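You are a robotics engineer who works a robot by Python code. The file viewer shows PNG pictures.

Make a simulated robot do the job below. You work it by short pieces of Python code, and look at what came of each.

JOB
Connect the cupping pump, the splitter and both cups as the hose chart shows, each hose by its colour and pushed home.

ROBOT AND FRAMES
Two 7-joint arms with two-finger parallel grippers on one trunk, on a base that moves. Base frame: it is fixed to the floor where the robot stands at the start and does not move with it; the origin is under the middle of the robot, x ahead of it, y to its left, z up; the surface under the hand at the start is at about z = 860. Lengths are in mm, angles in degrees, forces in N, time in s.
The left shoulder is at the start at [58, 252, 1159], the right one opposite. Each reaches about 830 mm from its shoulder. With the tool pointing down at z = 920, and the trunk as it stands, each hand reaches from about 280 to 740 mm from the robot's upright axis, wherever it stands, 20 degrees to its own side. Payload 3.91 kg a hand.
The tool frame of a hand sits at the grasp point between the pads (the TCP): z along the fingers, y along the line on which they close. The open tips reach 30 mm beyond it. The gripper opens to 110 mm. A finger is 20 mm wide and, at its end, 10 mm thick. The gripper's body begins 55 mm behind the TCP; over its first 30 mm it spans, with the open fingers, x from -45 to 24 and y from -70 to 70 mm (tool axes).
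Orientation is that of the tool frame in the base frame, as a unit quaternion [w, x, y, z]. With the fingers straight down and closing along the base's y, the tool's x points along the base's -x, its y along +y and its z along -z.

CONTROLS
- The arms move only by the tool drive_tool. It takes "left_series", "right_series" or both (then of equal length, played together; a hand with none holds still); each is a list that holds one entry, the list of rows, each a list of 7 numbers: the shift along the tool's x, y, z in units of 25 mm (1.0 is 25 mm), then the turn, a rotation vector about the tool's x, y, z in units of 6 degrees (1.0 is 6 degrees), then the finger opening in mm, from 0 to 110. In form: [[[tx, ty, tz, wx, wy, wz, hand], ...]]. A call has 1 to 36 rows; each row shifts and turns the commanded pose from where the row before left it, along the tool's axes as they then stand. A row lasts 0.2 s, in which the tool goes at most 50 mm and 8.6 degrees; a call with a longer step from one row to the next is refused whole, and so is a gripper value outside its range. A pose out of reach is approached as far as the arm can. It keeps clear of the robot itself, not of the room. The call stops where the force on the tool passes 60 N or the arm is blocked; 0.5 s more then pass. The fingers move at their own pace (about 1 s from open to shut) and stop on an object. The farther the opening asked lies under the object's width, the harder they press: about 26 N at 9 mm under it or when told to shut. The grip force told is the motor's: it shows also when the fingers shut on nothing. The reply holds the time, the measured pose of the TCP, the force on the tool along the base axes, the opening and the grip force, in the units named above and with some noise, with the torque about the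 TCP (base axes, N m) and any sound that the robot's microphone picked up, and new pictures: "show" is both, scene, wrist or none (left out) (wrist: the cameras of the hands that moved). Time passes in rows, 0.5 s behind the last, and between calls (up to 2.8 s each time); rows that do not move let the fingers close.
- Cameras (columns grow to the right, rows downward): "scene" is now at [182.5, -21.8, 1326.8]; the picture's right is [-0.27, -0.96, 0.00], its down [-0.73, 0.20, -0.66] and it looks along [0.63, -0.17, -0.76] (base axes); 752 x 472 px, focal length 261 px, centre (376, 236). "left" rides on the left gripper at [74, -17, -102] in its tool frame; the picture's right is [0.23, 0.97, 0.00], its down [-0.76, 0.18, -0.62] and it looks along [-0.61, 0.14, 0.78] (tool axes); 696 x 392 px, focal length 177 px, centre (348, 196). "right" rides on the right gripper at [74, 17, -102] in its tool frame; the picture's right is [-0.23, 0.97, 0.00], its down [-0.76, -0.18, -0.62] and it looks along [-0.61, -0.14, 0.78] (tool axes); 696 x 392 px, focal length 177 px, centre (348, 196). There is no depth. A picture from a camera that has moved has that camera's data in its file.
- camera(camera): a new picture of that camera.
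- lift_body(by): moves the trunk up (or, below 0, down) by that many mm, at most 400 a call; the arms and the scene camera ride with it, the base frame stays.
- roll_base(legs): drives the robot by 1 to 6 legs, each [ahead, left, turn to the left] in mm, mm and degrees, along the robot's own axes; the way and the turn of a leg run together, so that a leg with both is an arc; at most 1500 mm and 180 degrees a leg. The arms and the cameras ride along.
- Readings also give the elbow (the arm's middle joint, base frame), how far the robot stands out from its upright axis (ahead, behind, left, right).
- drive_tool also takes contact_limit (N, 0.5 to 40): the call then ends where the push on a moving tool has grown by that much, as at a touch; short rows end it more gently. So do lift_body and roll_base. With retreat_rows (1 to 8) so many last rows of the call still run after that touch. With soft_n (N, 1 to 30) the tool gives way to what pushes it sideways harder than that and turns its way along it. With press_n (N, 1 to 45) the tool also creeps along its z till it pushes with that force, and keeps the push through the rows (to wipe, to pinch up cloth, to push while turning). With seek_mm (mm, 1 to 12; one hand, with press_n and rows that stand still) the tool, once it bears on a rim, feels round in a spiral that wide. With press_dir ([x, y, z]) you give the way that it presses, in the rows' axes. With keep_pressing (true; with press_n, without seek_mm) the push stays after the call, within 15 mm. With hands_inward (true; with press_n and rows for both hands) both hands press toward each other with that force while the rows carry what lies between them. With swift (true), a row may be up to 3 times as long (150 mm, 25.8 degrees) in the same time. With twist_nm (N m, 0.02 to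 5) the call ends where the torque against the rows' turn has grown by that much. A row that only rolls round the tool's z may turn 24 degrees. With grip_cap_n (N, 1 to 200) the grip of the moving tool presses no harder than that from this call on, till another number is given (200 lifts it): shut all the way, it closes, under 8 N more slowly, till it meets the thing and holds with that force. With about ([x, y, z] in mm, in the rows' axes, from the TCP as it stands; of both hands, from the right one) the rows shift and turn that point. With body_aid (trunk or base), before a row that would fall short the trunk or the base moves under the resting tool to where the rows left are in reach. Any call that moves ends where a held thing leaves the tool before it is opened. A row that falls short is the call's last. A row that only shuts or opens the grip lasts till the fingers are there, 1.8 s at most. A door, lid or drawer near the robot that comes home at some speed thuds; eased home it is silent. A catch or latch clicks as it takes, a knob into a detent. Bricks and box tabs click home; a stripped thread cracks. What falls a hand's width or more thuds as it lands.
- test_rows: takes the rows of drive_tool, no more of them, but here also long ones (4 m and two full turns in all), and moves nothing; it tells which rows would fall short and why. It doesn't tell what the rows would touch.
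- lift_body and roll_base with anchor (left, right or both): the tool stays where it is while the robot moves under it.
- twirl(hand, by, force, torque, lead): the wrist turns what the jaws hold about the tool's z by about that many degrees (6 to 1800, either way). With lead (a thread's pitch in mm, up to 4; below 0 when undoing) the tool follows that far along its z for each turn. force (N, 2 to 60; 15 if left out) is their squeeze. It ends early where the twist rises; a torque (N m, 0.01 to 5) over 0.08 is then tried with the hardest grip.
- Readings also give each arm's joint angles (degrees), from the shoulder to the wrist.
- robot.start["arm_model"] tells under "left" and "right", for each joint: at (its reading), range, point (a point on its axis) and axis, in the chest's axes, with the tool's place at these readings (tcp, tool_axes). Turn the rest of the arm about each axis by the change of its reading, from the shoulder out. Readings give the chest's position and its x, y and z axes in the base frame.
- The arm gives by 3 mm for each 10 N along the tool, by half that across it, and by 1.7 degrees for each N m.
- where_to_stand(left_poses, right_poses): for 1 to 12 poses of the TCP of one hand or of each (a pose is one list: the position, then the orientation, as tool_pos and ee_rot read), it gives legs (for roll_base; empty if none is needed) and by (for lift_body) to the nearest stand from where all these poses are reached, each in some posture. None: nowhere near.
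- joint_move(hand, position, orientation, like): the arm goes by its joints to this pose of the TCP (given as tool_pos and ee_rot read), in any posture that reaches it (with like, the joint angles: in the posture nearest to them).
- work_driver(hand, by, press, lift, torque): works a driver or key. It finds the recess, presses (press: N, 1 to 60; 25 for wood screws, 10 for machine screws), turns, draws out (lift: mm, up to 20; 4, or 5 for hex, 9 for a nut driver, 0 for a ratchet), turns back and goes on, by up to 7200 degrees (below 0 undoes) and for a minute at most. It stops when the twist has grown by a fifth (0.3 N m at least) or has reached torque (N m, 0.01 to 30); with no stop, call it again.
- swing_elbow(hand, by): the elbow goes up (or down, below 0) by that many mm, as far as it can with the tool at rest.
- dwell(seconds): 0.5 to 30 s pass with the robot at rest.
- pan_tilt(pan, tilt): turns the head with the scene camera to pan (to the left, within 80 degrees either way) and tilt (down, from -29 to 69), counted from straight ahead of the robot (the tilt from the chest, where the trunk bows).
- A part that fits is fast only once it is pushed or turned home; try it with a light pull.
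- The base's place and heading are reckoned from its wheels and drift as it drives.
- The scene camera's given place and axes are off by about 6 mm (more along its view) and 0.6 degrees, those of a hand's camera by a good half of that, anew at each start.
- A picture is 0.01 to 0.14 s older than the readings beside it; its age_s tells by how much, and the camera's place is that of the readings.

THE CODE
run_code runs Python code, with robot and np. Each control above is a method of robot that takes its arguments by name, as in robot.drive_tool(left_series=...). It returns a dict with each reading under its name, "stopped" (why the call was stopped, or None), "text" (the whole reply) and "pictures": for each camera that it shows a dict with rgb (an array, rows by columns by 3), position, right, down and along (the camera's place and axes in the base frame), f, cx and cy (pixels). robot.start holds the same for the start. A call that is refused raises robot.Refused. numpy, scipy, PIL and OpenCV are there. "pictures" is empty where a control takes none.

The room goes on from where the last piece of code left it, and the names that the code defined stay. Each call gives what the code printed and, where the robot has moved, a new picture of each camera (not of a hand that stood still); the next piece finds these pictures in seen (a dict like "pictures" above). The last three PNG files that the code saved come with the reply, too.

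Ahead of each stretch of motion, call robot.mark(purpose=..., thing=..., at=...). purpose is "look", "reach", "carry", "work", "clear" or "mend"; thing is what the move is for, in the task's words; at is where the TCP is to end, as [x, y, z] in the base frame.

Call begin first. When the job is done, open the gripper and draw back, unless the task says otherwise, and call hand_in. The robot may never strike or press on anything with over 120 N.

Request:
begin()

```text
The code runs in /workdir/runs/start0.
t: 0.0
left_tool_pos: [407.1, 384.2, 1233.0]
left_ee_rot: [0.0, 0.001, 1.0, 0.0]
left_wrist_force: [-0.1, -0.1, 0.4]
left_moment: [-0.02, 0.03, -0.01]
left_gripper_width: 109.9
left_grip_force: 0.0
left_joint angles: [14.3, 130.0, 28.6, 100.0, 131.3, -95.2, 26.0]
left_elbow: [126.4, 499.1, 1374.2]
right_tool_pos: [294.0, -316.4, 1231.5]
right_ee_rot: [0.0, 0.0, 1.0, 0.0]
right_wrist_force: [0.7, 0.9, -0.6]
right_moment: [0.0, 0.0, -0.01]
right_gripper_width: 109.8
right_grip_force: 0.0
right_joint angles: [24.6, 121.1, 39.0, 123.0, -42.5, 99.8, -131.4]
right_elbow: [80.8, -527.6, 1346.7]
trunk travel left (down, up): [-421.0, 94.0]
robot x, y, heading: [-0.9, -3.5, 0.1]
stands out: [457.0, 282.0, 578.0, 607.0]
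chest position: [39.7, 0.2, 1167.3]
chest axes: [[0.9093, 0.0, -0.4161], [0.0, 1.0, 0.0], [0.4161, 0.0, 0.9093]]
head pan, tilt: [-15.5, 49.1]
at 0 s; pictures: scene, right, left
```

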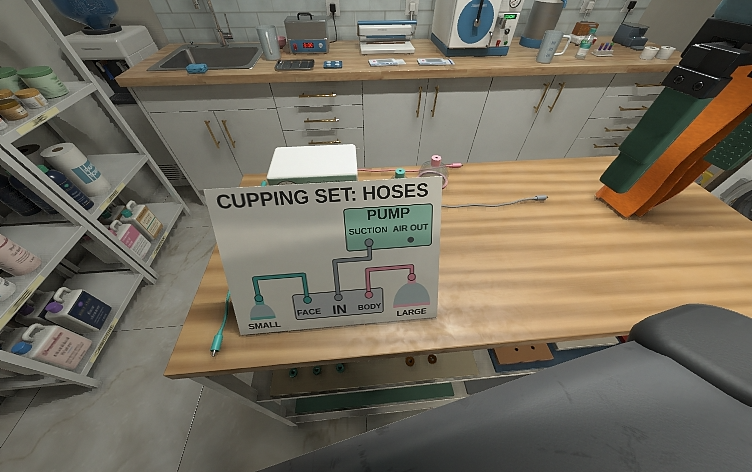

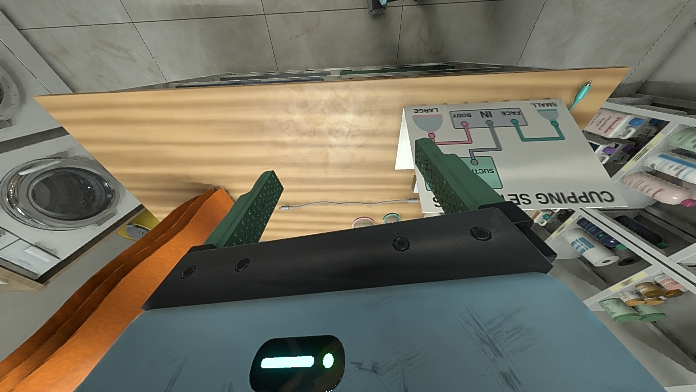

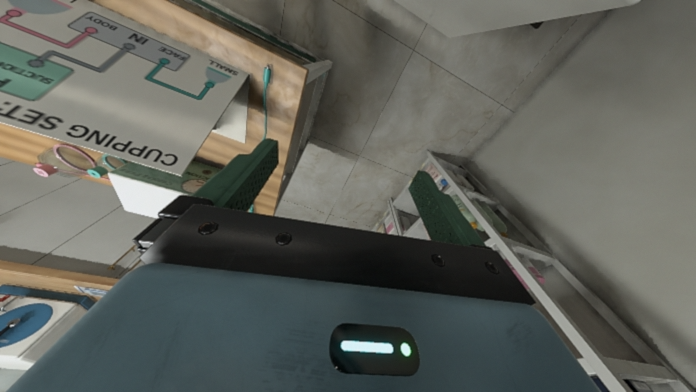

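```python
from PIL import Image
import os, json
print(os.getcwd(), os.listdir('.'))
print(robot.start.keys())
P=robot.start['pictures']
for k,v in P.items():
    print(k,{a:b for a,b in v.items() if a!='rgb'})
def save(p,name,box=None,s=3):
    im=Image.fromarray(np.asarray(p['rgb']).astype('uint8'))
    if box: im=im.crop(box)
    im=im.resize((int(im.width*s),int(im.height*s)),Image.LANCZOS)
    im.save(name)
save(P['scene'],'a.png',(160,120,600,400),3.5)
save(P['left'],'b.png',(0,0,360,240),4)
save(P['right'],'c.png',(240,50,660,260),3.5)
print(robot.start['arm_model'])
```

```text
/workdir/runs/start0 ['now.json', '.link', '.new', '.mark', '.shown', 'printed.txt', 'pics']
dict_keys(['stopped', 'text', 't', 'left_tool_pos', 'left_ee_rot', 'left_wrist_force', 'left_moment', 'left_gripper_width', 'left_grip_force', 'left_joint angles', 'left_elbow', 'right_tool_pos', 'right_ee_rot', 'right_wrist_force', 'right_moment', 'right_gripper_width', 'right_grip_force', 'right_joint angles', 'right_elbow', 'trunk travel left (down, up)', 'robot x, y, heading', 'stands out', 'chest position', 'chest axes', 'head pan, tilt', 'pictures', 'arm_model'])
scene {'position': array([ 182.5,  -21.8, 1326.8]), 'right': array([-0.2668, -0.9638,  0.    ]), 'down': array([-0.7281,  0.2016, -0.6551]), 'along': array([ 0.6314, -0.1748, -0.7555]), 'f': 261.1, 'cx': 376.0, 'cy': 236.0, 'age_s': 0.05}
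right {'position': array([ 221.5, -298.6, 1333. ]), 'right': array([ 2.270e-01,  9.739e-01, -1.000e-04]), 'down': array([ 0.7615, -0.1775,  0.6234]), 'along': array([ 0.6071, -0.1416, -0.7819]), 'f': 176.8, 'cx': 348.0, 'cy': 196.0, 'age_s': 0.02}
left {'position': array([ 332.4,  367.1, 1335.3]), 'right': array([-0.2272,  0.9738,  0.0016]), 'down': array([0.7615, 0.1766, 0.6237]), 'along': array([ 0.6071,  0.1429, -0.7817]), 'f': 176.8, 'cx': 348.0, 'cy': 196.0, 'age_s': 0.029}
{'left': {'at': [14.27, 129.98, 28.62, 100.0, 131.34, -95.21, 25.99], 'range': [[-66.0, 170.0], [-23.0, 147.0], [-147.0, 147.0], [2.0, 144.0], [-164.0, 164.0], [-115.0, 115.0], [-172.0, 172.0]], 'point': [[20.0, 182.0, 0.0], [20.0, 252.0, 0.0], [4.2, 328.5, 62.2], [-9.9, 497.8, 224.4], [65.7, 476.0, 290.5], [227.9, 384.8, 385.6], [250.8, 384.8, 335.6]], 'axis': [[0.0, -1.0, 0.0], [0.9691, 0.0, 0.2465], [0.1584, -0.7663, -0.6227], [0.63, 0.564, -0.5339], [-0.7763, 0.4362, -0.4552], [-0.3982, -0.899, -0.1823], [-0.4163, 0.0, 0.9092]], 'slides': [False, False, False, False, False, False, False], 'tcp': [306.9, 384.8, 212.8], 'tool_axes': [[-0.9092, -0.0002, -0.4163], [-0.0002, 1.0, -0.0001], [0.4163, 0.0, -0.9092]]}, 'right': {'at': [24.55, 121.14, 39.01, 122.99, -42.47, 99.76, -131.4], 'range': [[-66.0, 170.0], [-23.0, 147.0], [-147.0, 147.0], [2.0, 144.0], [-164.0, 164.0], [-115.0, 115.0], [-172.0, 172.0]], 'point': [[20.0, -182.0, 0.0], [20.0, -252.0, 0.0], [-1.5, -337.4, 47.0], [-37.0, -527.1, 180.9], [16.8, -470.6, 247.9], [125.8, -316.2, 336.8], [148.7, -316.2, 286.8]], 'axis': [[0.0, -1.0, 0.0], [-0.9096, 0.0, -0.4155], [-0.2149, -0.8559, 0.4704], [-0.8489, 0.4019, 0.3434], [0.5221, 0.7391, 0.4256], [-0.682, 0.6615, -0.3121], [0.4162, 0.0001, -0.9093]], 'slides': [False, False, False, False,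 False, False, False], 'tcp': [204.9, -316.2, 164.1], 'tool_axes': [[-0.9093, 0.0002, -0.4162], [0.0001, 1.0, 0.0002], [0.4162, 0.0001, -0.9093]]}}
at 0 s; pictures: a.png, b.png, c.png
```

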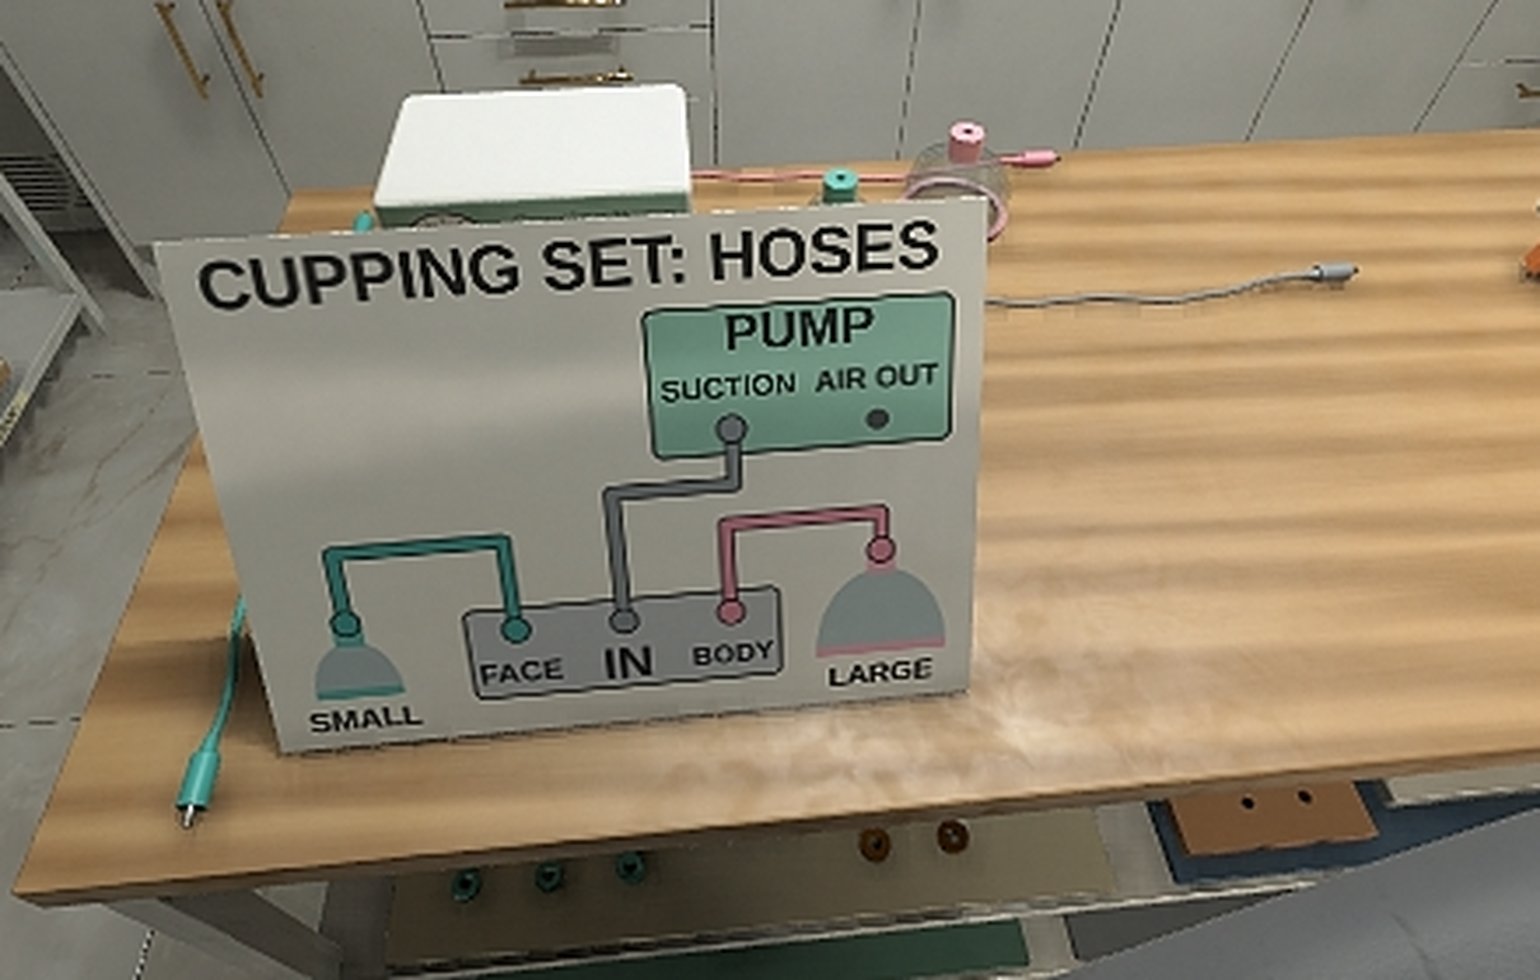

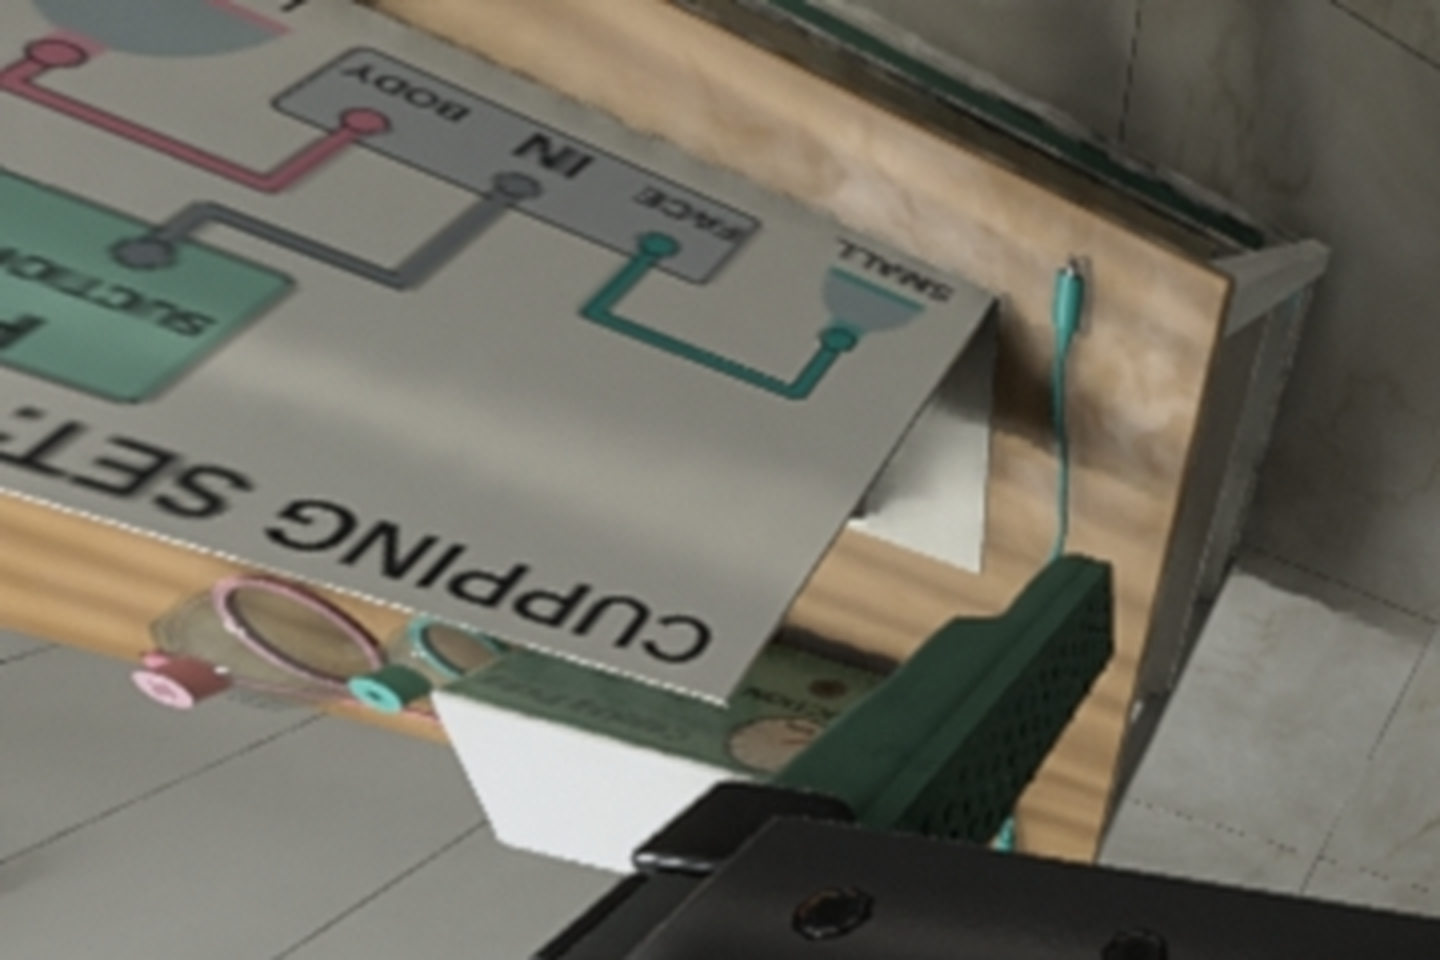

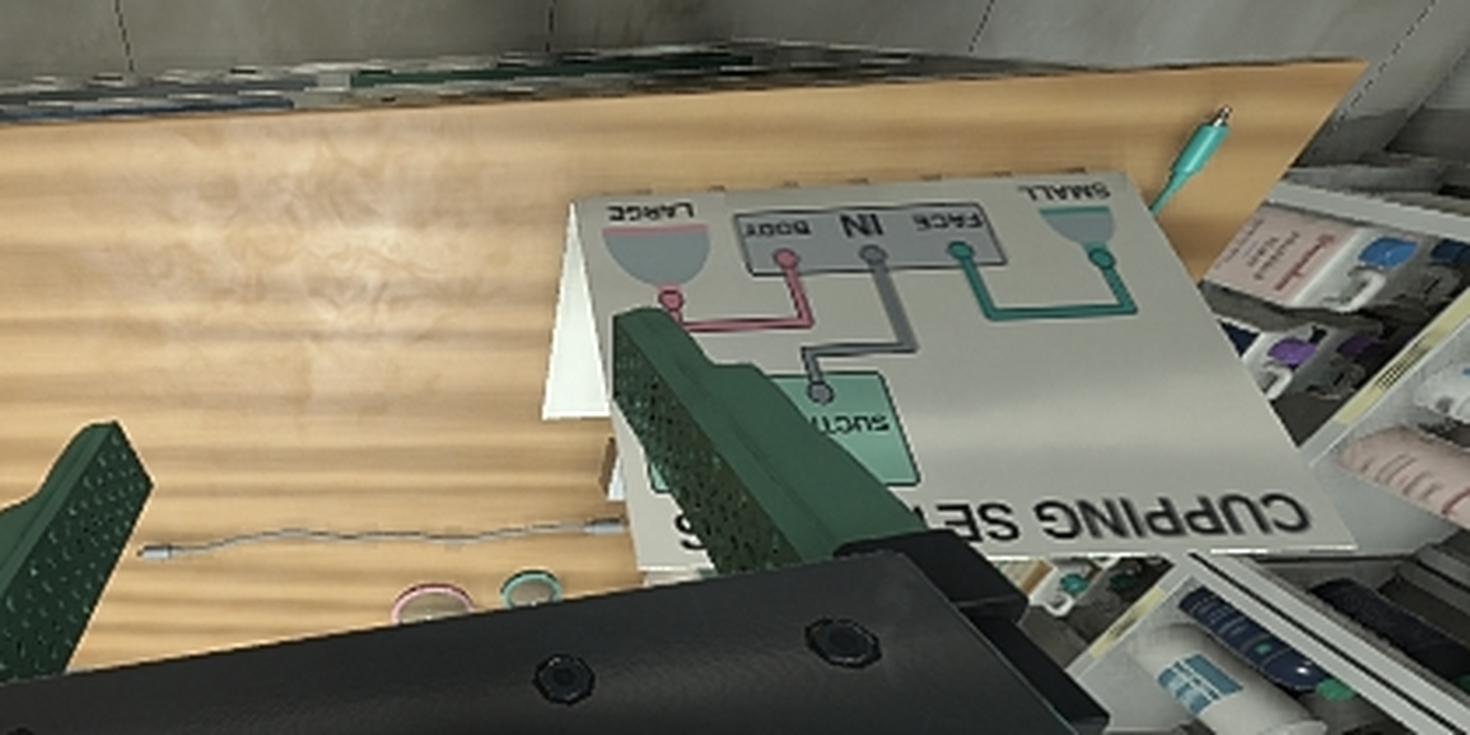

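```python
def ray(p,u,v):
    d=np.array(p['along'])+np.array(p['right'])*(u-p['cx'])/p['f']+np.array(p['down'])*(v-p['cy'])/p['f']
    return np.array(p['position'],float), d/np.linalg.norm(d)
def bp(p,u,v,z=860):
    o,d=ray(p,u,v); return o+d*(z-o[2])/d[2]
def proj(p,X):
    r=np.asarray(X,float)-p['position']; a=r@p['along']
    return np.array([p['cx']+p['f']*(r@p['right'])/a, p['cy']+p['f']*(r@p['down'])/a]).T
def tri(*obs):
    A=np.zeros((3,3));b=np.zeros(3);rs=[]
    for p,u,v in obs:
        o,d=ray(p,u,v);M=np.eye(3)-np.outer(d,d);A+=M;b+=M@o;rs.append((o,M))
    X=np.linalg.solve(A,b)
    return X.round(1),[round(float(np.linalg.norm(M@(X-o))),1) for o,M in rs]
np.set_printoptions(precision=2,suppress=True)
S=P['scene'];L=P['left'];R=P['right']
sa=lambda x,y:(S,160+x/3.5,120+y/3.5)
lb=lambda x,y:(L,x/4,y/4)
rc=lambda x,y:(R,240+x/3.5,50+y/3.5)
print('table corner',tri(sa(14,893),lb(1230,280),rc(1367,60)))
print('teal tip',tri(sa(188,825),lb(1073,262),rc(1226,108)))
print('chart BL',tri(sa(282,753),lb(997,295),rc(1128,172)))
print('chart TL',tri(sa(153,243),lb(727,706),rc(1356,547)))
print('chart TR',tri(sa(987,198),rc(639,571)))
print('chart BR',tri(sa(968,690),rc(574,200)))
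print('chart back L',bp(*lb(980,572)),'back R',bp(*rc(543,418)))
print('pink cup top',tri(sa(967,130),lb(163,688)))
print('teal cup top',tri(sa(840,177),lb(375,693)))
print('pump top FR',tri(sa(692,190),lb(432,692)))
print('pump top BR',tri(sa(685,86),lb(503,842)))
print('grey end',tri(sa(1357,270),rc(140,553)),bp(*sa(1357,270),866))
print('grey other',bp(*rc(590,527),866), 'splitter?',bp(*rc(610,470),866))
print('pink end',bp(*sa(1060,158),866))
print('teal other',bp(*sa(365,215),866))
for uv in [(163,376),(243,175),(620,157),(620,335),(752,220)]: print(uv,bp(S,*uv))
for uv in [(35,97),(630,68)]: print(uv,bp(R,*uv))
print('floor pts')
for uv in [(188,210),(155,280),(95,385),(200,190),(365,165),(600,158),(295,425)]: print(uv,bp(S,*uv,0))
```

```text
table corner (array([378.1, 285.6, 860.6]), [4.7, 1.8, 3.8])
teal tip (array([385.6, 206.3, 870. ]), [4.4, 2.3, 3.5])
chart BL (array([410.9, 165.2, 869.4]), [4.7, 1.5, 3.7])
chart TL (array([ 540.8,  140.9, 1091.1]), [7.2, 2.1, 5.4])
chart TR (array([ 485.6, -212.3, 1081.2]), [4.8, 4.8])
chart BR (array([ 351. , -186.9,  855.3]), [0.2, 0.2])
chart back L [582.98 133.1  860.  ] back R [ 520.32 -220.4   860.  ]
pink cup top (array([ 736.6, -343. ,  939.7]), [3.5, 3.5])
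teal cup top (array([ 726.1, -238. ,  923.6]), [3.3, 3.3])
pump top FR (array([ 655.6, -111.4,  986.6]), [4.5, 4.5])
pump top BR (array([ 780. , -134.5,  985.9]), [5.0, 5.0])
grey end (array([ 613. , -660.9,  825.6]), [0.5, 0.5]) [ 577.67 -609.1   866.  ]
grey other [ 651.15 -184.28  866.  ] splitter? [ 585.55 -165.12  866.  ]
pink end [ 772.93 -460.59  866.  ]
teal other [851.25 123.79 866.  ]
(163, 376) [375.94 281.68 860.  ]
(243, 175) [908.84 186.67 860.  ]
(620, 157) [ 687.06 -973.74  860.  ]
(620, 335) [ 231.79 -486.34  860.  ]
(752, 220) [  372.92 -1049.61   860.  ]
(35, 97) [  128.98 -1037.45   860.  ]
(630, 68) [381.75 292.1  860.  ]
floor pts
(188, 210) [1904.77  937.53    0.  ]
(155, 280) [1308.   1012.42    0.  ]
(95, 385) [ 773.49 1126.61    0.  ]
(200, 190) [2129.97  888.91    0.  ]
(365, 165) [2114.3  -456.17    0.  ]
(600, 158) [ 1652.03 -2538.6      0.  ]
(295, 425) [384.4  269.66   0.  ]
at 0 s; pictures: none, as the robot has not moved
```

```python
save(R,'a.png',None,2.2)
save(L,'b.png',None,2.2)
save(S,'c.png',None,2.2)
th=np.radians(-10.6);U=np.array([np.cos(th),np.sin(th),0]);V=np.array([-np.sin(th),np.cos(th),0]);O=np.array([378,285,0.])
T=lambda X:np.array([(np.asarray(X)-O)@U,(np.asarray(X)-O)@V,X[2]])
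B=lambda u,v,z:O+u*U+v*V+np.array([0,0,z])
from scipy.spatial.transform import Rotation as Rot
def q_of(M):
    x,y,z,w=Rot.from_matrix(M).as_quat(); return [float(w),float(x),float(y),float(z)]
def M_of(q): return Rot.from_quat([q[1],q[2],q[3],q[0]]).as_matrix()
for u,v in [(290,-340),(355,-400),(440,-450),(470,-550),(525,-640),(525,-200),(490,-70)]:
    p=list(B(u,v,890))+[0,0,1,0]
    for h in ('left','right'):
        try:
            r=robot.where_to_stand(**{h+'_poses':[p]}); print(u,v,h,r['text'][:300])
        except Exception as e: print(u,v,h,'ERR',e)
```

```text
290 -340 left legs: [[0.0, 0.0, -30.0]]
by: -100.0
290 -340 right legs: [[0.0, 0.0, 15.0]]
by: 0.0
355 -400 left legs: [[0.0, -150.0, 0.0], [0.0, 0.0, -30.0]]
by: -100.0
355 -400 right legs: [[0.0, 0.0, 15.0]]
by: -100.0
440 -450 left legs: [[0.0, -150.0, 0.0], [0.0, 0.0, -60.0]]
by: 0.0
440 -450 right legs: [[0.0, 0.0, 60.0]]
by: 0.0
470 -550 left legs: [[0.0, -150.0, 0.0], [0.0, 0.0, -90.0]]
by: 0.0
470 -550 right legs: [[0.0, -150.0, 0.0], [0.0, 0.0, 60.0]]
by: 0.0
525 -640 left legs: [[1125.0, -450.0, 0.0]]
by: 0.0
525 -640 right legs: [[0.0, -150.0, 0.0], [0.0, 0.0, 60.0]]
by: -100.0
525 -200 left legs: [[1125.0, -375.0, 0.0]]
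by: 0.0
525 -200 right legs: [[450.0, 600.0, 0.0]]
by: 0.0
490 -70 left legs: [[1125.0, -375.0, 0.0]]
by: 0.0
490 -70 right legs: [[450.0, 600.0, 0.0]]
by: 0.0
at 0 s; pictures: scene, a.png, b.png, c.png
```

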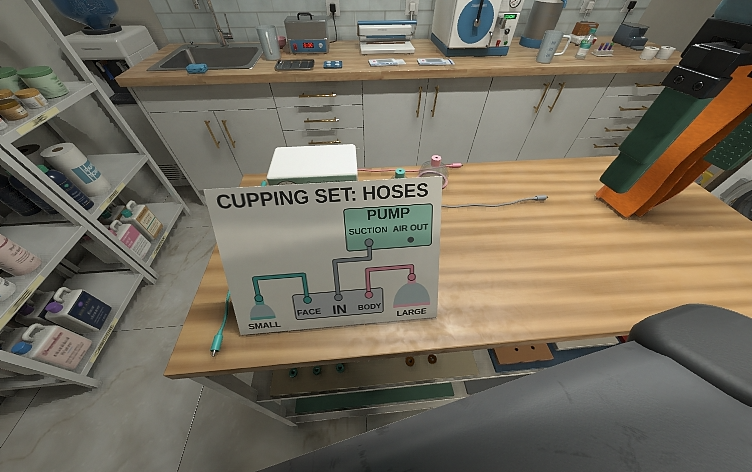

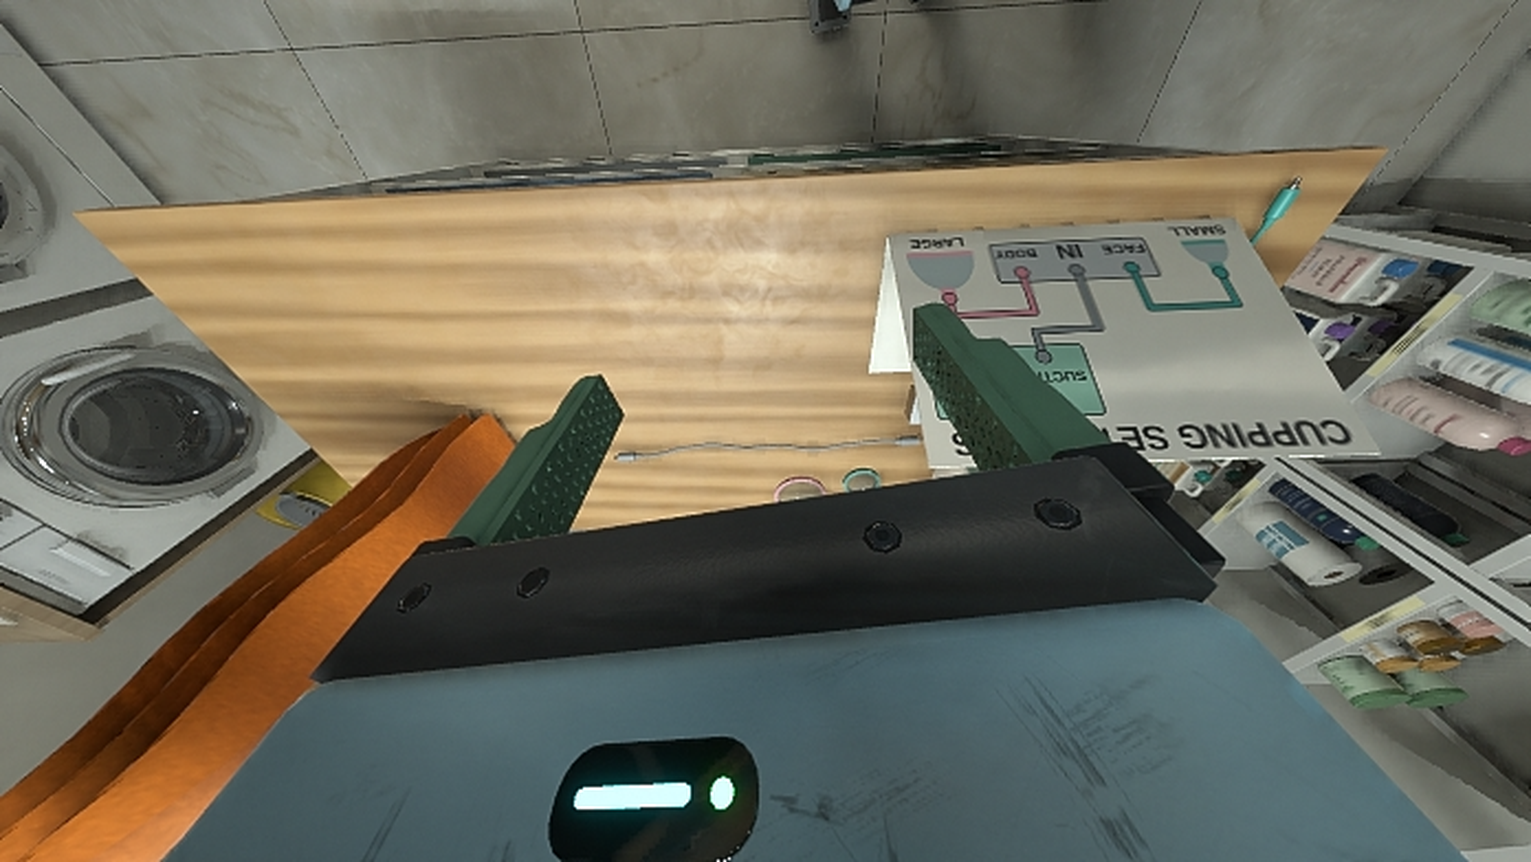

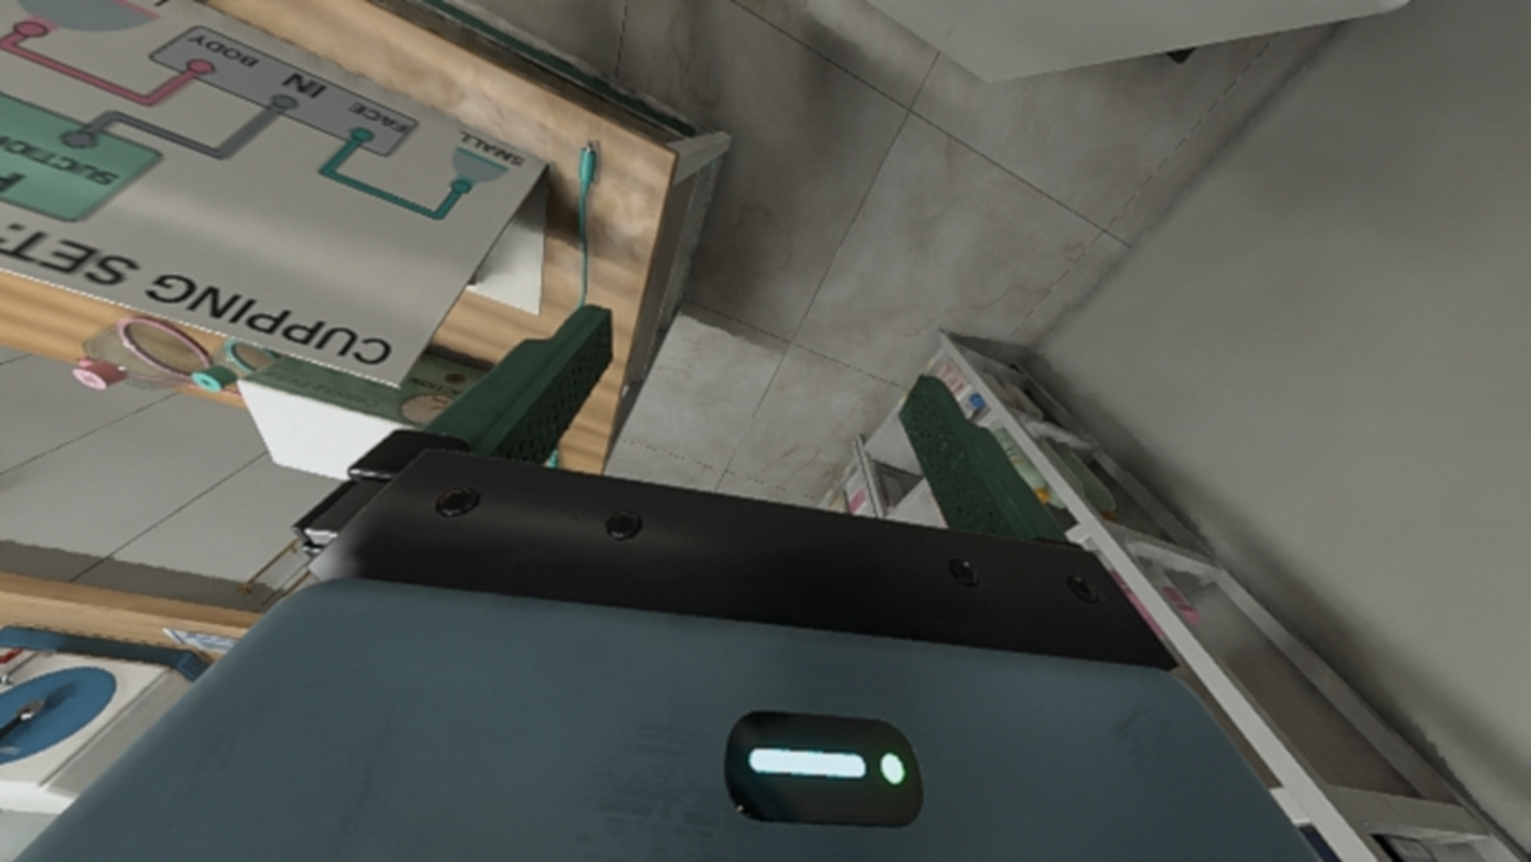

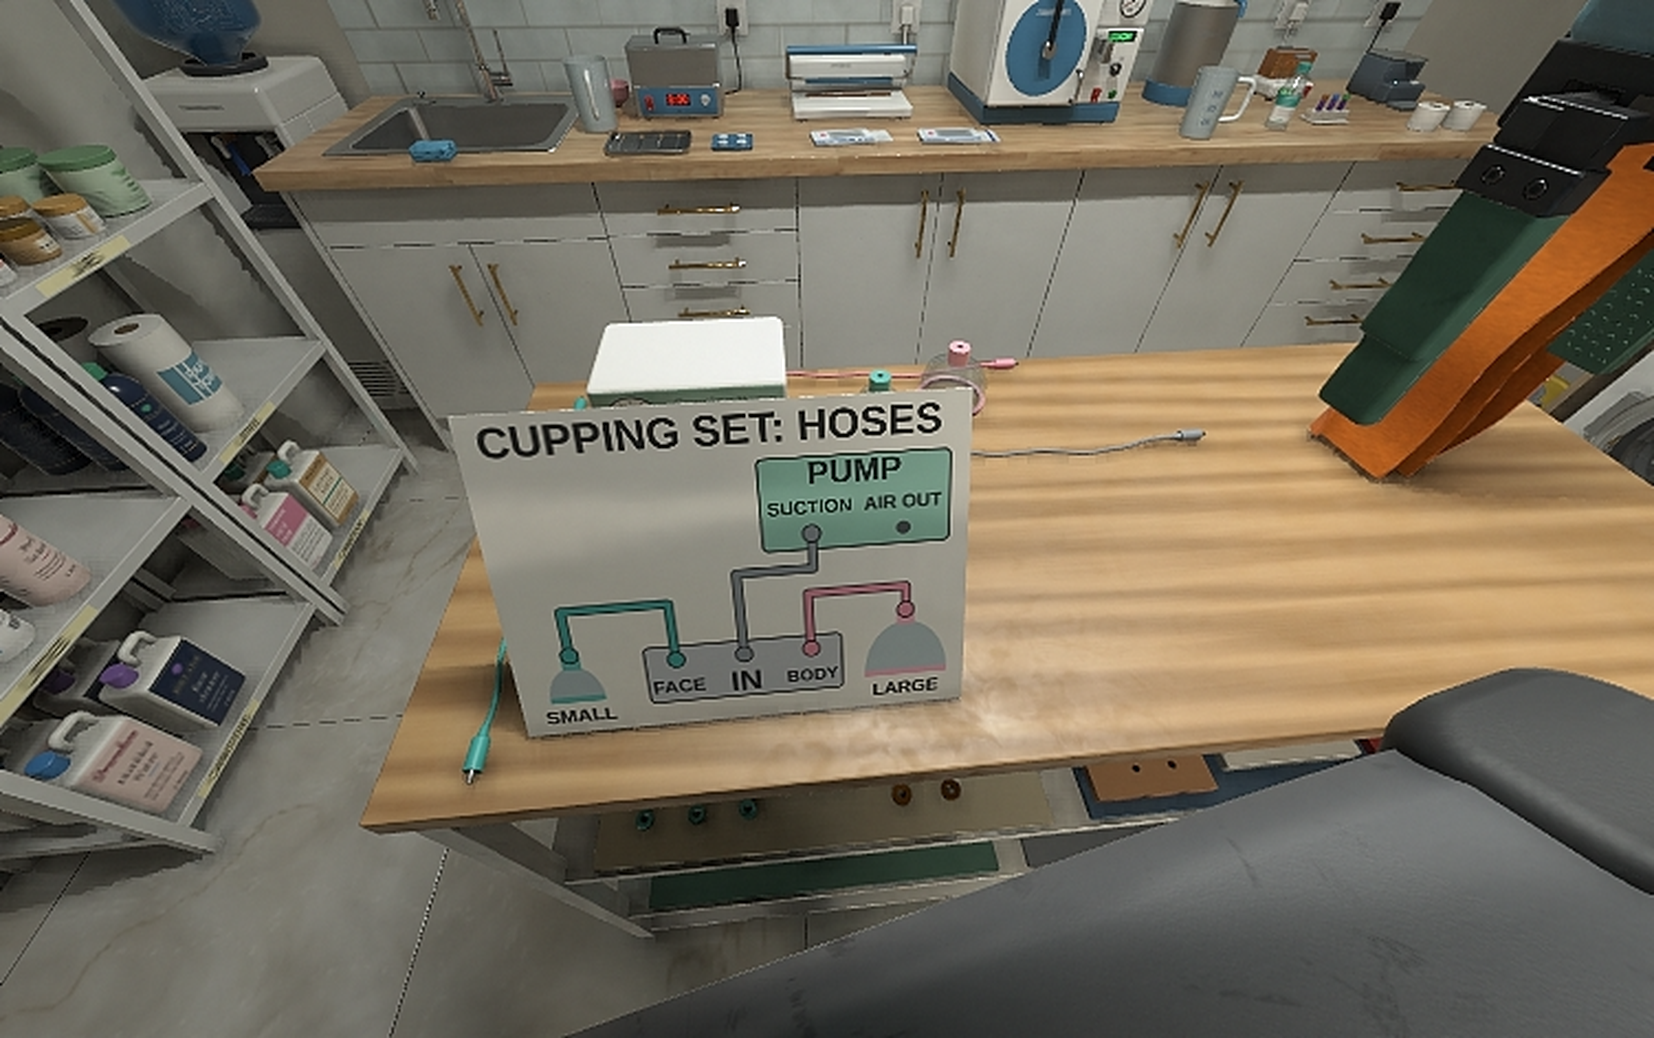

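```python
robot.mark(purpose="look",thing="way round the table to the pump and splitter",at=[407,384,1233])
r=robot.pan_tilt(pan=75,tilt=50)
print(r['text'])
S1=r['pictures']['scene']; save(S1,'a.png',None,2.2)
```

```text
t: 2.0
left_tool_pos: [407.1, 384.2, 1233.0]
left_ee_rot: [0.0, 0.001, 1.0, 0.0]
left_wrist_force: [0.0, -0.3, 0.6]
left_moment: [0.03, 0.01, -0.01]
left_gripper_width: 109.9
left_grip_force: 0.1
left_joint angles: [14.3, 130.0, 28.6, 100.0, 131.3, -95.2, 26.0]
left_elbow: [126.4, 499.1, 1374.2]
right_tool_pos: [294.1, -316.4, 1231.5]
right_ee_rot: [0.0, 0.0, 1.0, 0.0]
right_wrist_force: [0.0, 0.5, 1.2]
right_moment: [0.01, -0.02, -0.01]
right_gripper_width: 109.8
right_grip_force: 0.1
right_joint angles: [24.6, 121.1, 39.0, 123.0, -42.5, 99.8, -131.4]
right_elbow: [80.8, -527.6, 1346.7]
trunk travel left (down, up): [-421.0, 94.0]
robot x, y, heading: [-0.9, -3.5, 0.1]
stands out: [457.0, 282.0, 578.0, 607.0]
chest position: [39.8, 0.2, 1167.3]
chest axes: [[0.9093, 0.0, -0.4161], [0.0, 1.0, 0.0], [0.4161, 0.0, 0.9093]]
head pan, tilt: [75.1, 49.9]
at 2 s; pictures: scene, a.png
```

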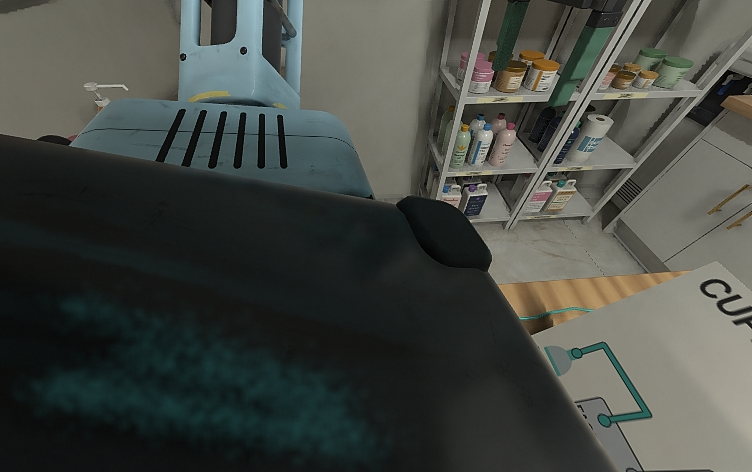

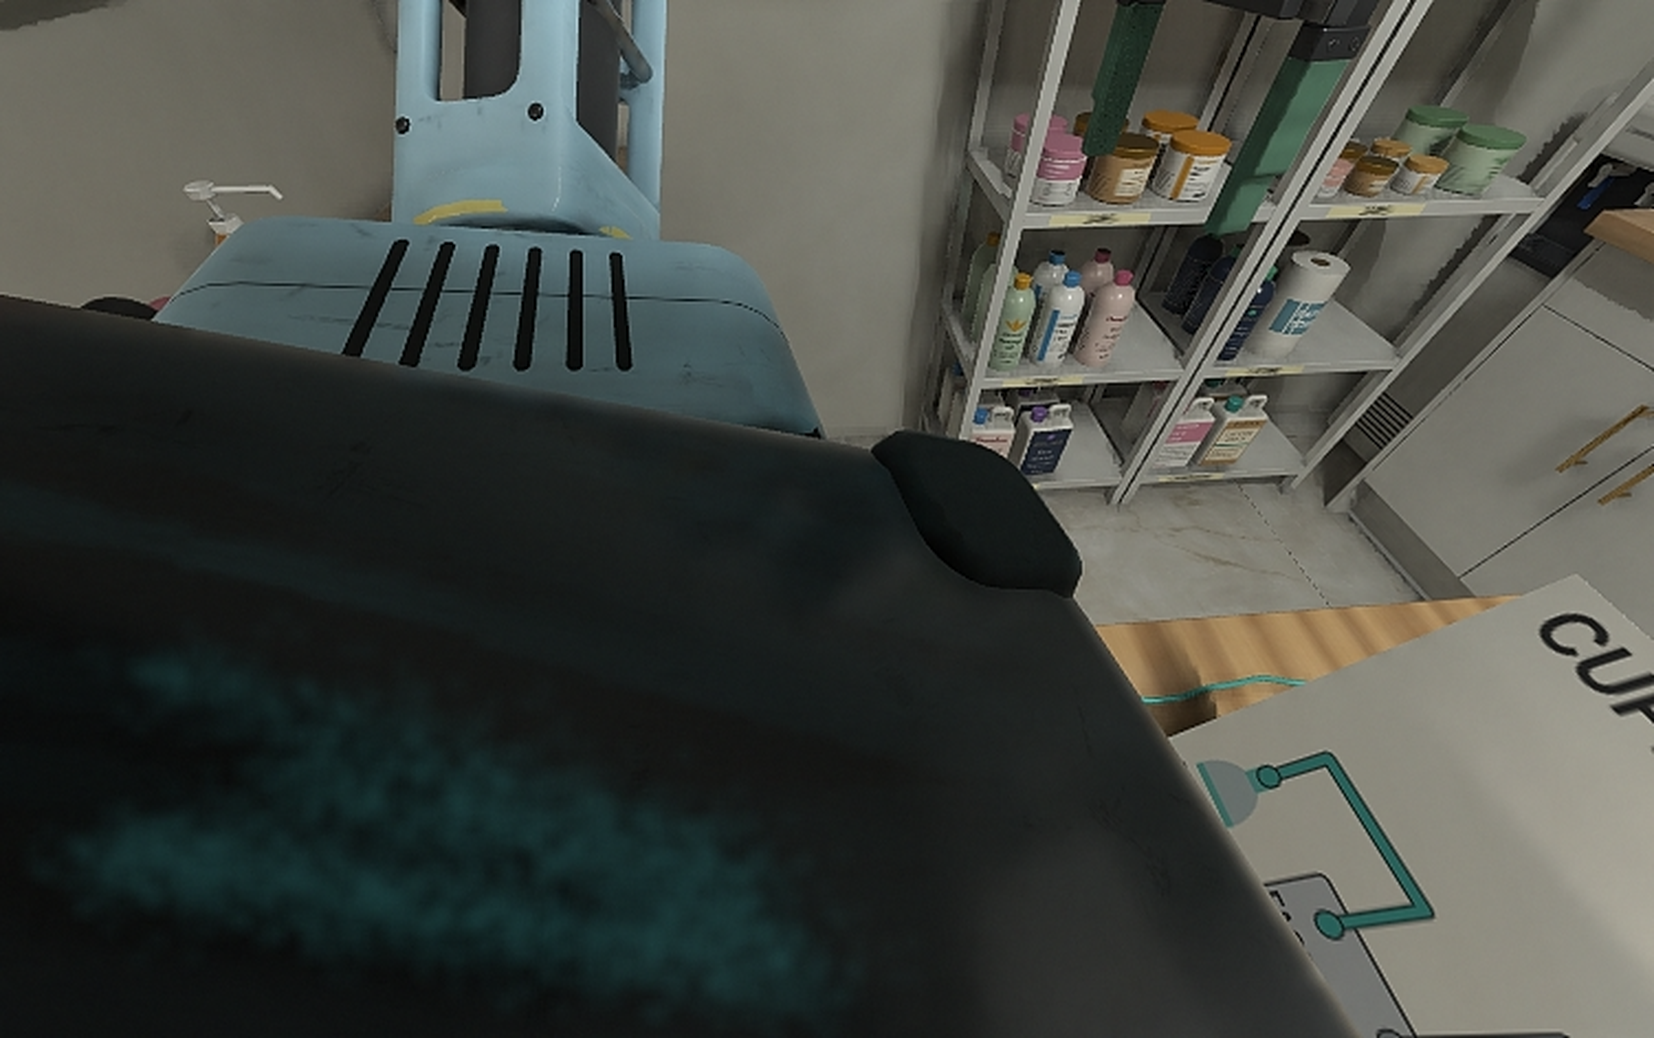

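```python
for uv in [(1350,515),(1425,595),(1288,490),(1118,502)]: print(uv,T(bp(S1,uv[0]/2.2,uv[1]/2.2,0)))
print('counter corner',T(tri((S1,1603/2.2,211/2.2),(S,254/2.2,172/2.2))[0]))
r=robot.pan_tilt(pan=-60,tilt=30)
S2=r['pictures']['scene']; save(S2,'a.png',None,2.2)
print({a:b for a,b in S2.items() if a!='rgb'})
```

```text
(1350, 515) [1456.51  759.38    0.  ]
(1425, 595) [1471.08  471.84    0.  ]
(1288, 490) [1330.07  872.85    0.  ]
(1118, 502) [775.65 863.96   0.  ]
counter corner [1403.41  824.33  856.7 ]
{'position': array([ 151.5,  -82.7, 1356.5]), 'right': array([-0.87, -0.5 ,  0.  ]), 'down': array([-0.25,  0.43, -0.87]), 'along': array([ 0.43, -0.75, -0.5 ]), 'f': 261.1, 'cx': 376.0, 'cy': 236.0, 'age_s': 0.046}
at 5 s; pictures: scene, a.png
```

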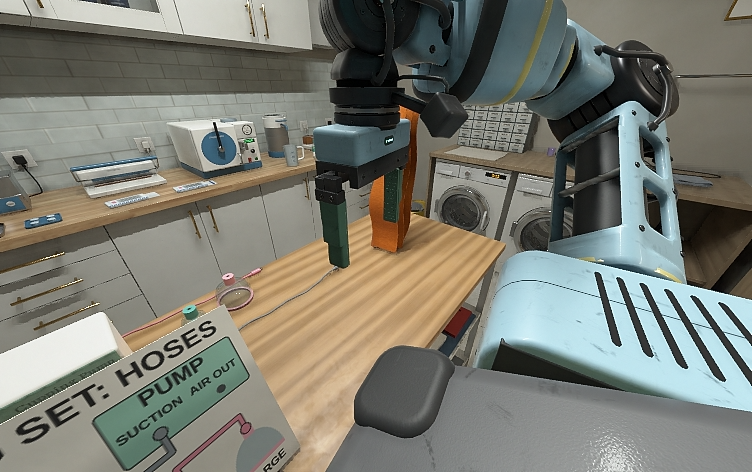

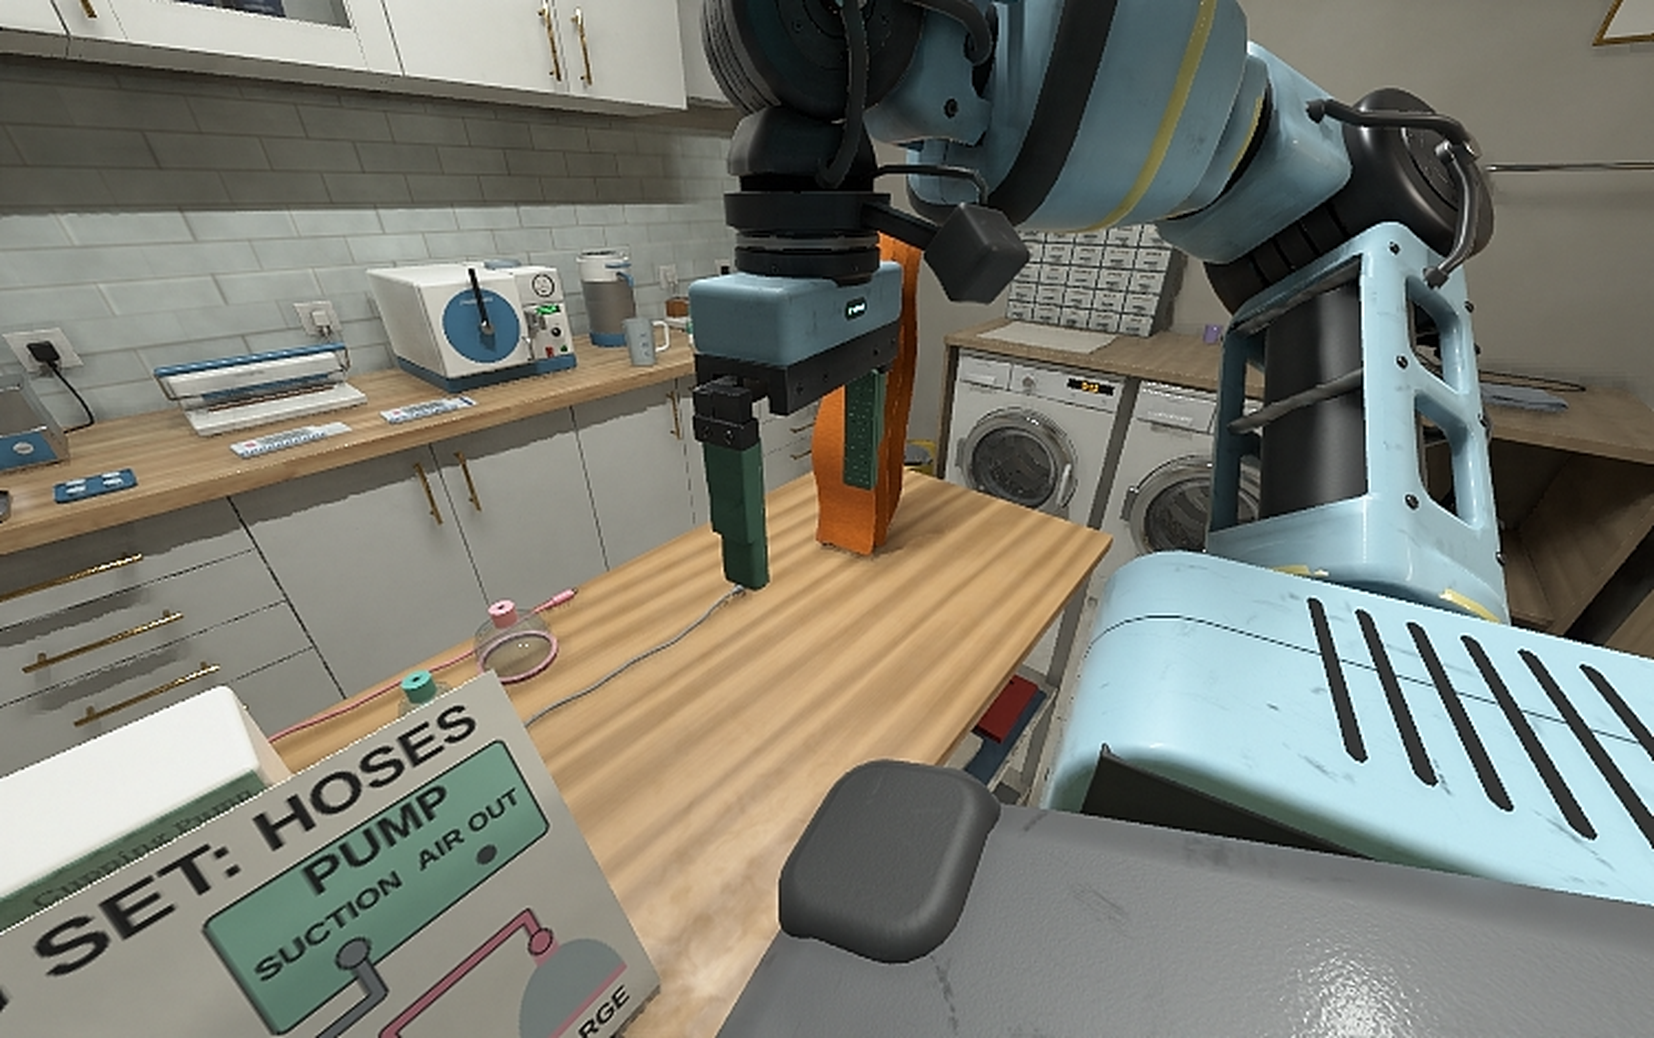

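```python
import time
for uv in [(820,545),(872,556),(890,525)]: print('orange base',T(bp(S2,uv[0]/2.2,uv[1]/2.2)))
for uv in [(1310,435),(1378,480),(1410,475)]: print('orange base',T(bp(S,uv[0]/2.2,uv[1]/2.2)))
o,d=ray(S2,895/2.2,238/2.2); 
for t in (700,800,900): print(T(o+t*d))
print('table right corners',T(bp(S2,1112/2.2,537/2.2)),T(bp(S2,905/2.2,470/2.2)))
print('washer',T(bp(R,143,205,0)),T(bp(R,68,132,0)),'bin',T(bp(R,135,228,400)),T(bp(R,150,215,0)))
def Rz(a): return Rot.from_euler('z',a,degrees=True).as_matrix()
D0=M_of([0,0,1,0])
def ask(u,v,hd):
    c=B(u,v,0);Rm=Rz(hd-10.6)
    lp=[list(c+Rm@np.array(x))+q_of(Rm@D0) for x in ([660,250,920],[100,780,920])]
    rp=[list(c+Rm@np.array(x))+q_of(Rm@D0) for x in ([660,-250,920],[100,-780,920])]
    t=time.time();r=robot.where_to_stand(left_poses=lp,right_poses=rp)
    lg=r.get('legs')
    print((u,v,hd),lg,r.get('by'),T([lg[0][0],lg[0][1],0]) if lg else None,round(time.time()-t,1))
for a in [(-400,-800,0),(-400,-1100,0),(-400,-1400,0),(-300,-1700,45),(270,-1800,90),(850,-1700,135),(960,-1200,180),(860,-400,180)]: ask(*a)
```

```text
orange base [ 357.93 -983.91  860.  ]
orange base [  275.79 -1012.67   860.  ]
orange base [  309.21 -1108.34   860.  ]
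orange base [ 353.9  -976.41  860.  ]
orange base [  273.21 -1004.44   860.  ]
orange base [  277.72 -1046.96   860.  ]
[ 240.84 -978.38 1307.98]
[  297.39 -1060.56  1301.05]
[  353.94 -1142.75  1294.12]
table right corners [   10.99 -1313.22   860.  ] [  412.52 -1307.28   860.  ]
washer [ 1040.4  -2713.13     0.  ] [  311.28 -2715.9      0.  ] bin [  945.45 -2328.16   400.  ] [ 1179.65 -2747.1     -0.  ]
(-400, -800, 0) [[-75.0, -450.0, 0.0], [0.0, 0.0, -15.0]] -100.0 [-310.07 -805.79    0.  ] 0.1
(-400, -1100, 0) [[-150.0, -750.0, 0.0], [0.0, 0.0, -15.0]] -100.0 [ -328.6  -1114.46     0.  ] 0.1
(-400, -1400, 0) [[-150.0, -975.0, 0.0], [0.0, 0.0, -15.0]] 0.0 [ -287.21 -1335.62     0.  ] 0.1
(-300, -1700, 45) [[-150.0, -1200.0, 0.0], [0.0, 0.0, 30.0]] 0.0 [ -245.82 -1556.79     0.  ] 0.1
(270, -1800, 90) None None None 0.1
(850, -1700, 135) None None None 0.1
(960, -1200, 180) None None None 0.1
(860, -400, 180) None None None 0.1
at 5 s; pictures: scene
```

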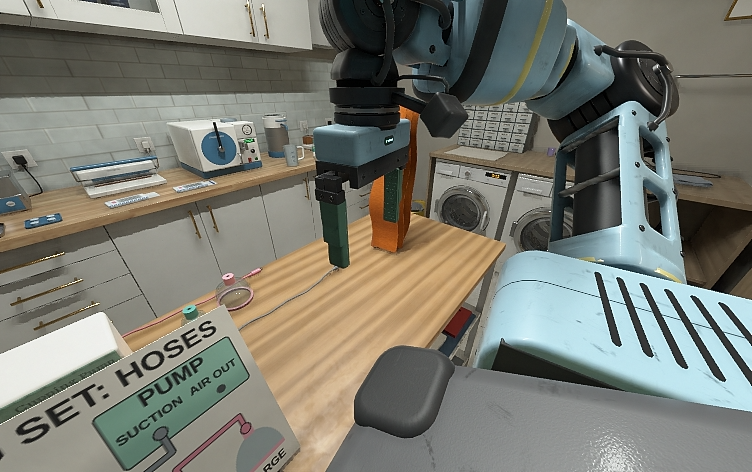

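```python
def short(r,h=None):
    ks=['t','stopped','robot x, y, heading']
    for s in ([h] if h else ['left','right']): ks+=[s+'_tool_pos',s+'_wrist_force',s+'_moment',s+'_gripper_width',s+'_grip_force',s+'_joint angles']
    print({k:(r[k].tolist() if hasattr(r.get(k),'tolist') else r.get(k)) for k in ks})
tgt=B(-335,-1000,0);print(tgt)
robot.mark(purpose="reach",thing="hoses, from the table's far side",at=(tgt+Rz(-10.6)@np.array([407,384,1233])).round().tolist())
robot.pan_tilt(pan=30,tilt=40)
r=robot.roll_base(legs=[[float(tgt[0]),float(tgt[1])+3.5,-10.6]])
print(r['text']); print(T(list(r['robot x, y, heading'])))
S3=r['pictures']['scene']; save(S3,'a.png',None,2.2)
L3=robot.camera(camera='left')['pictures']['left'];R3=robot.camera(camera='right')['pictures']['right']
save(L3,'b.png',None,2.2);save(R3,'c.png',None,2.2)
```

```text
[-135.23 -636.31    0.  ]
t: 12.8
left_tool_pos: [279.7, -311.0, 1232.8]
left_ee_rot: [0.001, 0.099, 0.995, 0.0]
left_wrist_force: [0.1, 0.2, -0.7]
left_moment: [0.0, -0.02, -0.01]
left_gripper_width: 109.9
left_grip_force: 0.1
left_joint angles: [14.3, 130.0, 28.6, 100.0, 131.3, -95.2, 26.0]
left_elbow: [23.8, -145.3, 1377.9]
right_tool_pos: [30.0, -976.2, 1232.3]
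right_ee_rot: [-0.001, 0.1, 0.995, 0.0]
right_wrist_force: [-0.2, 0.3, 0.2]
right_moment: [0.04, -0.02, -0.01]
right_gripper_width: 109.8
right_grip_force: 0.1
right_joint angles: [24.6, 121.1, 39.0, 123.0, -42.5, 99.8, -131.4]
right_elbow: [-222.8, -1140.2, 1348.9]
trunk travel left (down, up): [-421.0, 94.0]
robot x, y, heading: [-195.1, -607.2, -11.4]
stands out: [457.0, 282.0, 578.0, 606.0]
chest position: [-158.0, -614.9, 1167.9]
chest axes: [[0.8913, -0.1806, -0.416], [0.1984, 0.9801, -0.0004], [0.4078, -0.0822, 0.9094]]
head pan, tilt: [29.9, 39.9]
[-399.2 -982.4  -11.4]
at 13 s; pictures: scene, right, left, a.png, b.png, c.png
```

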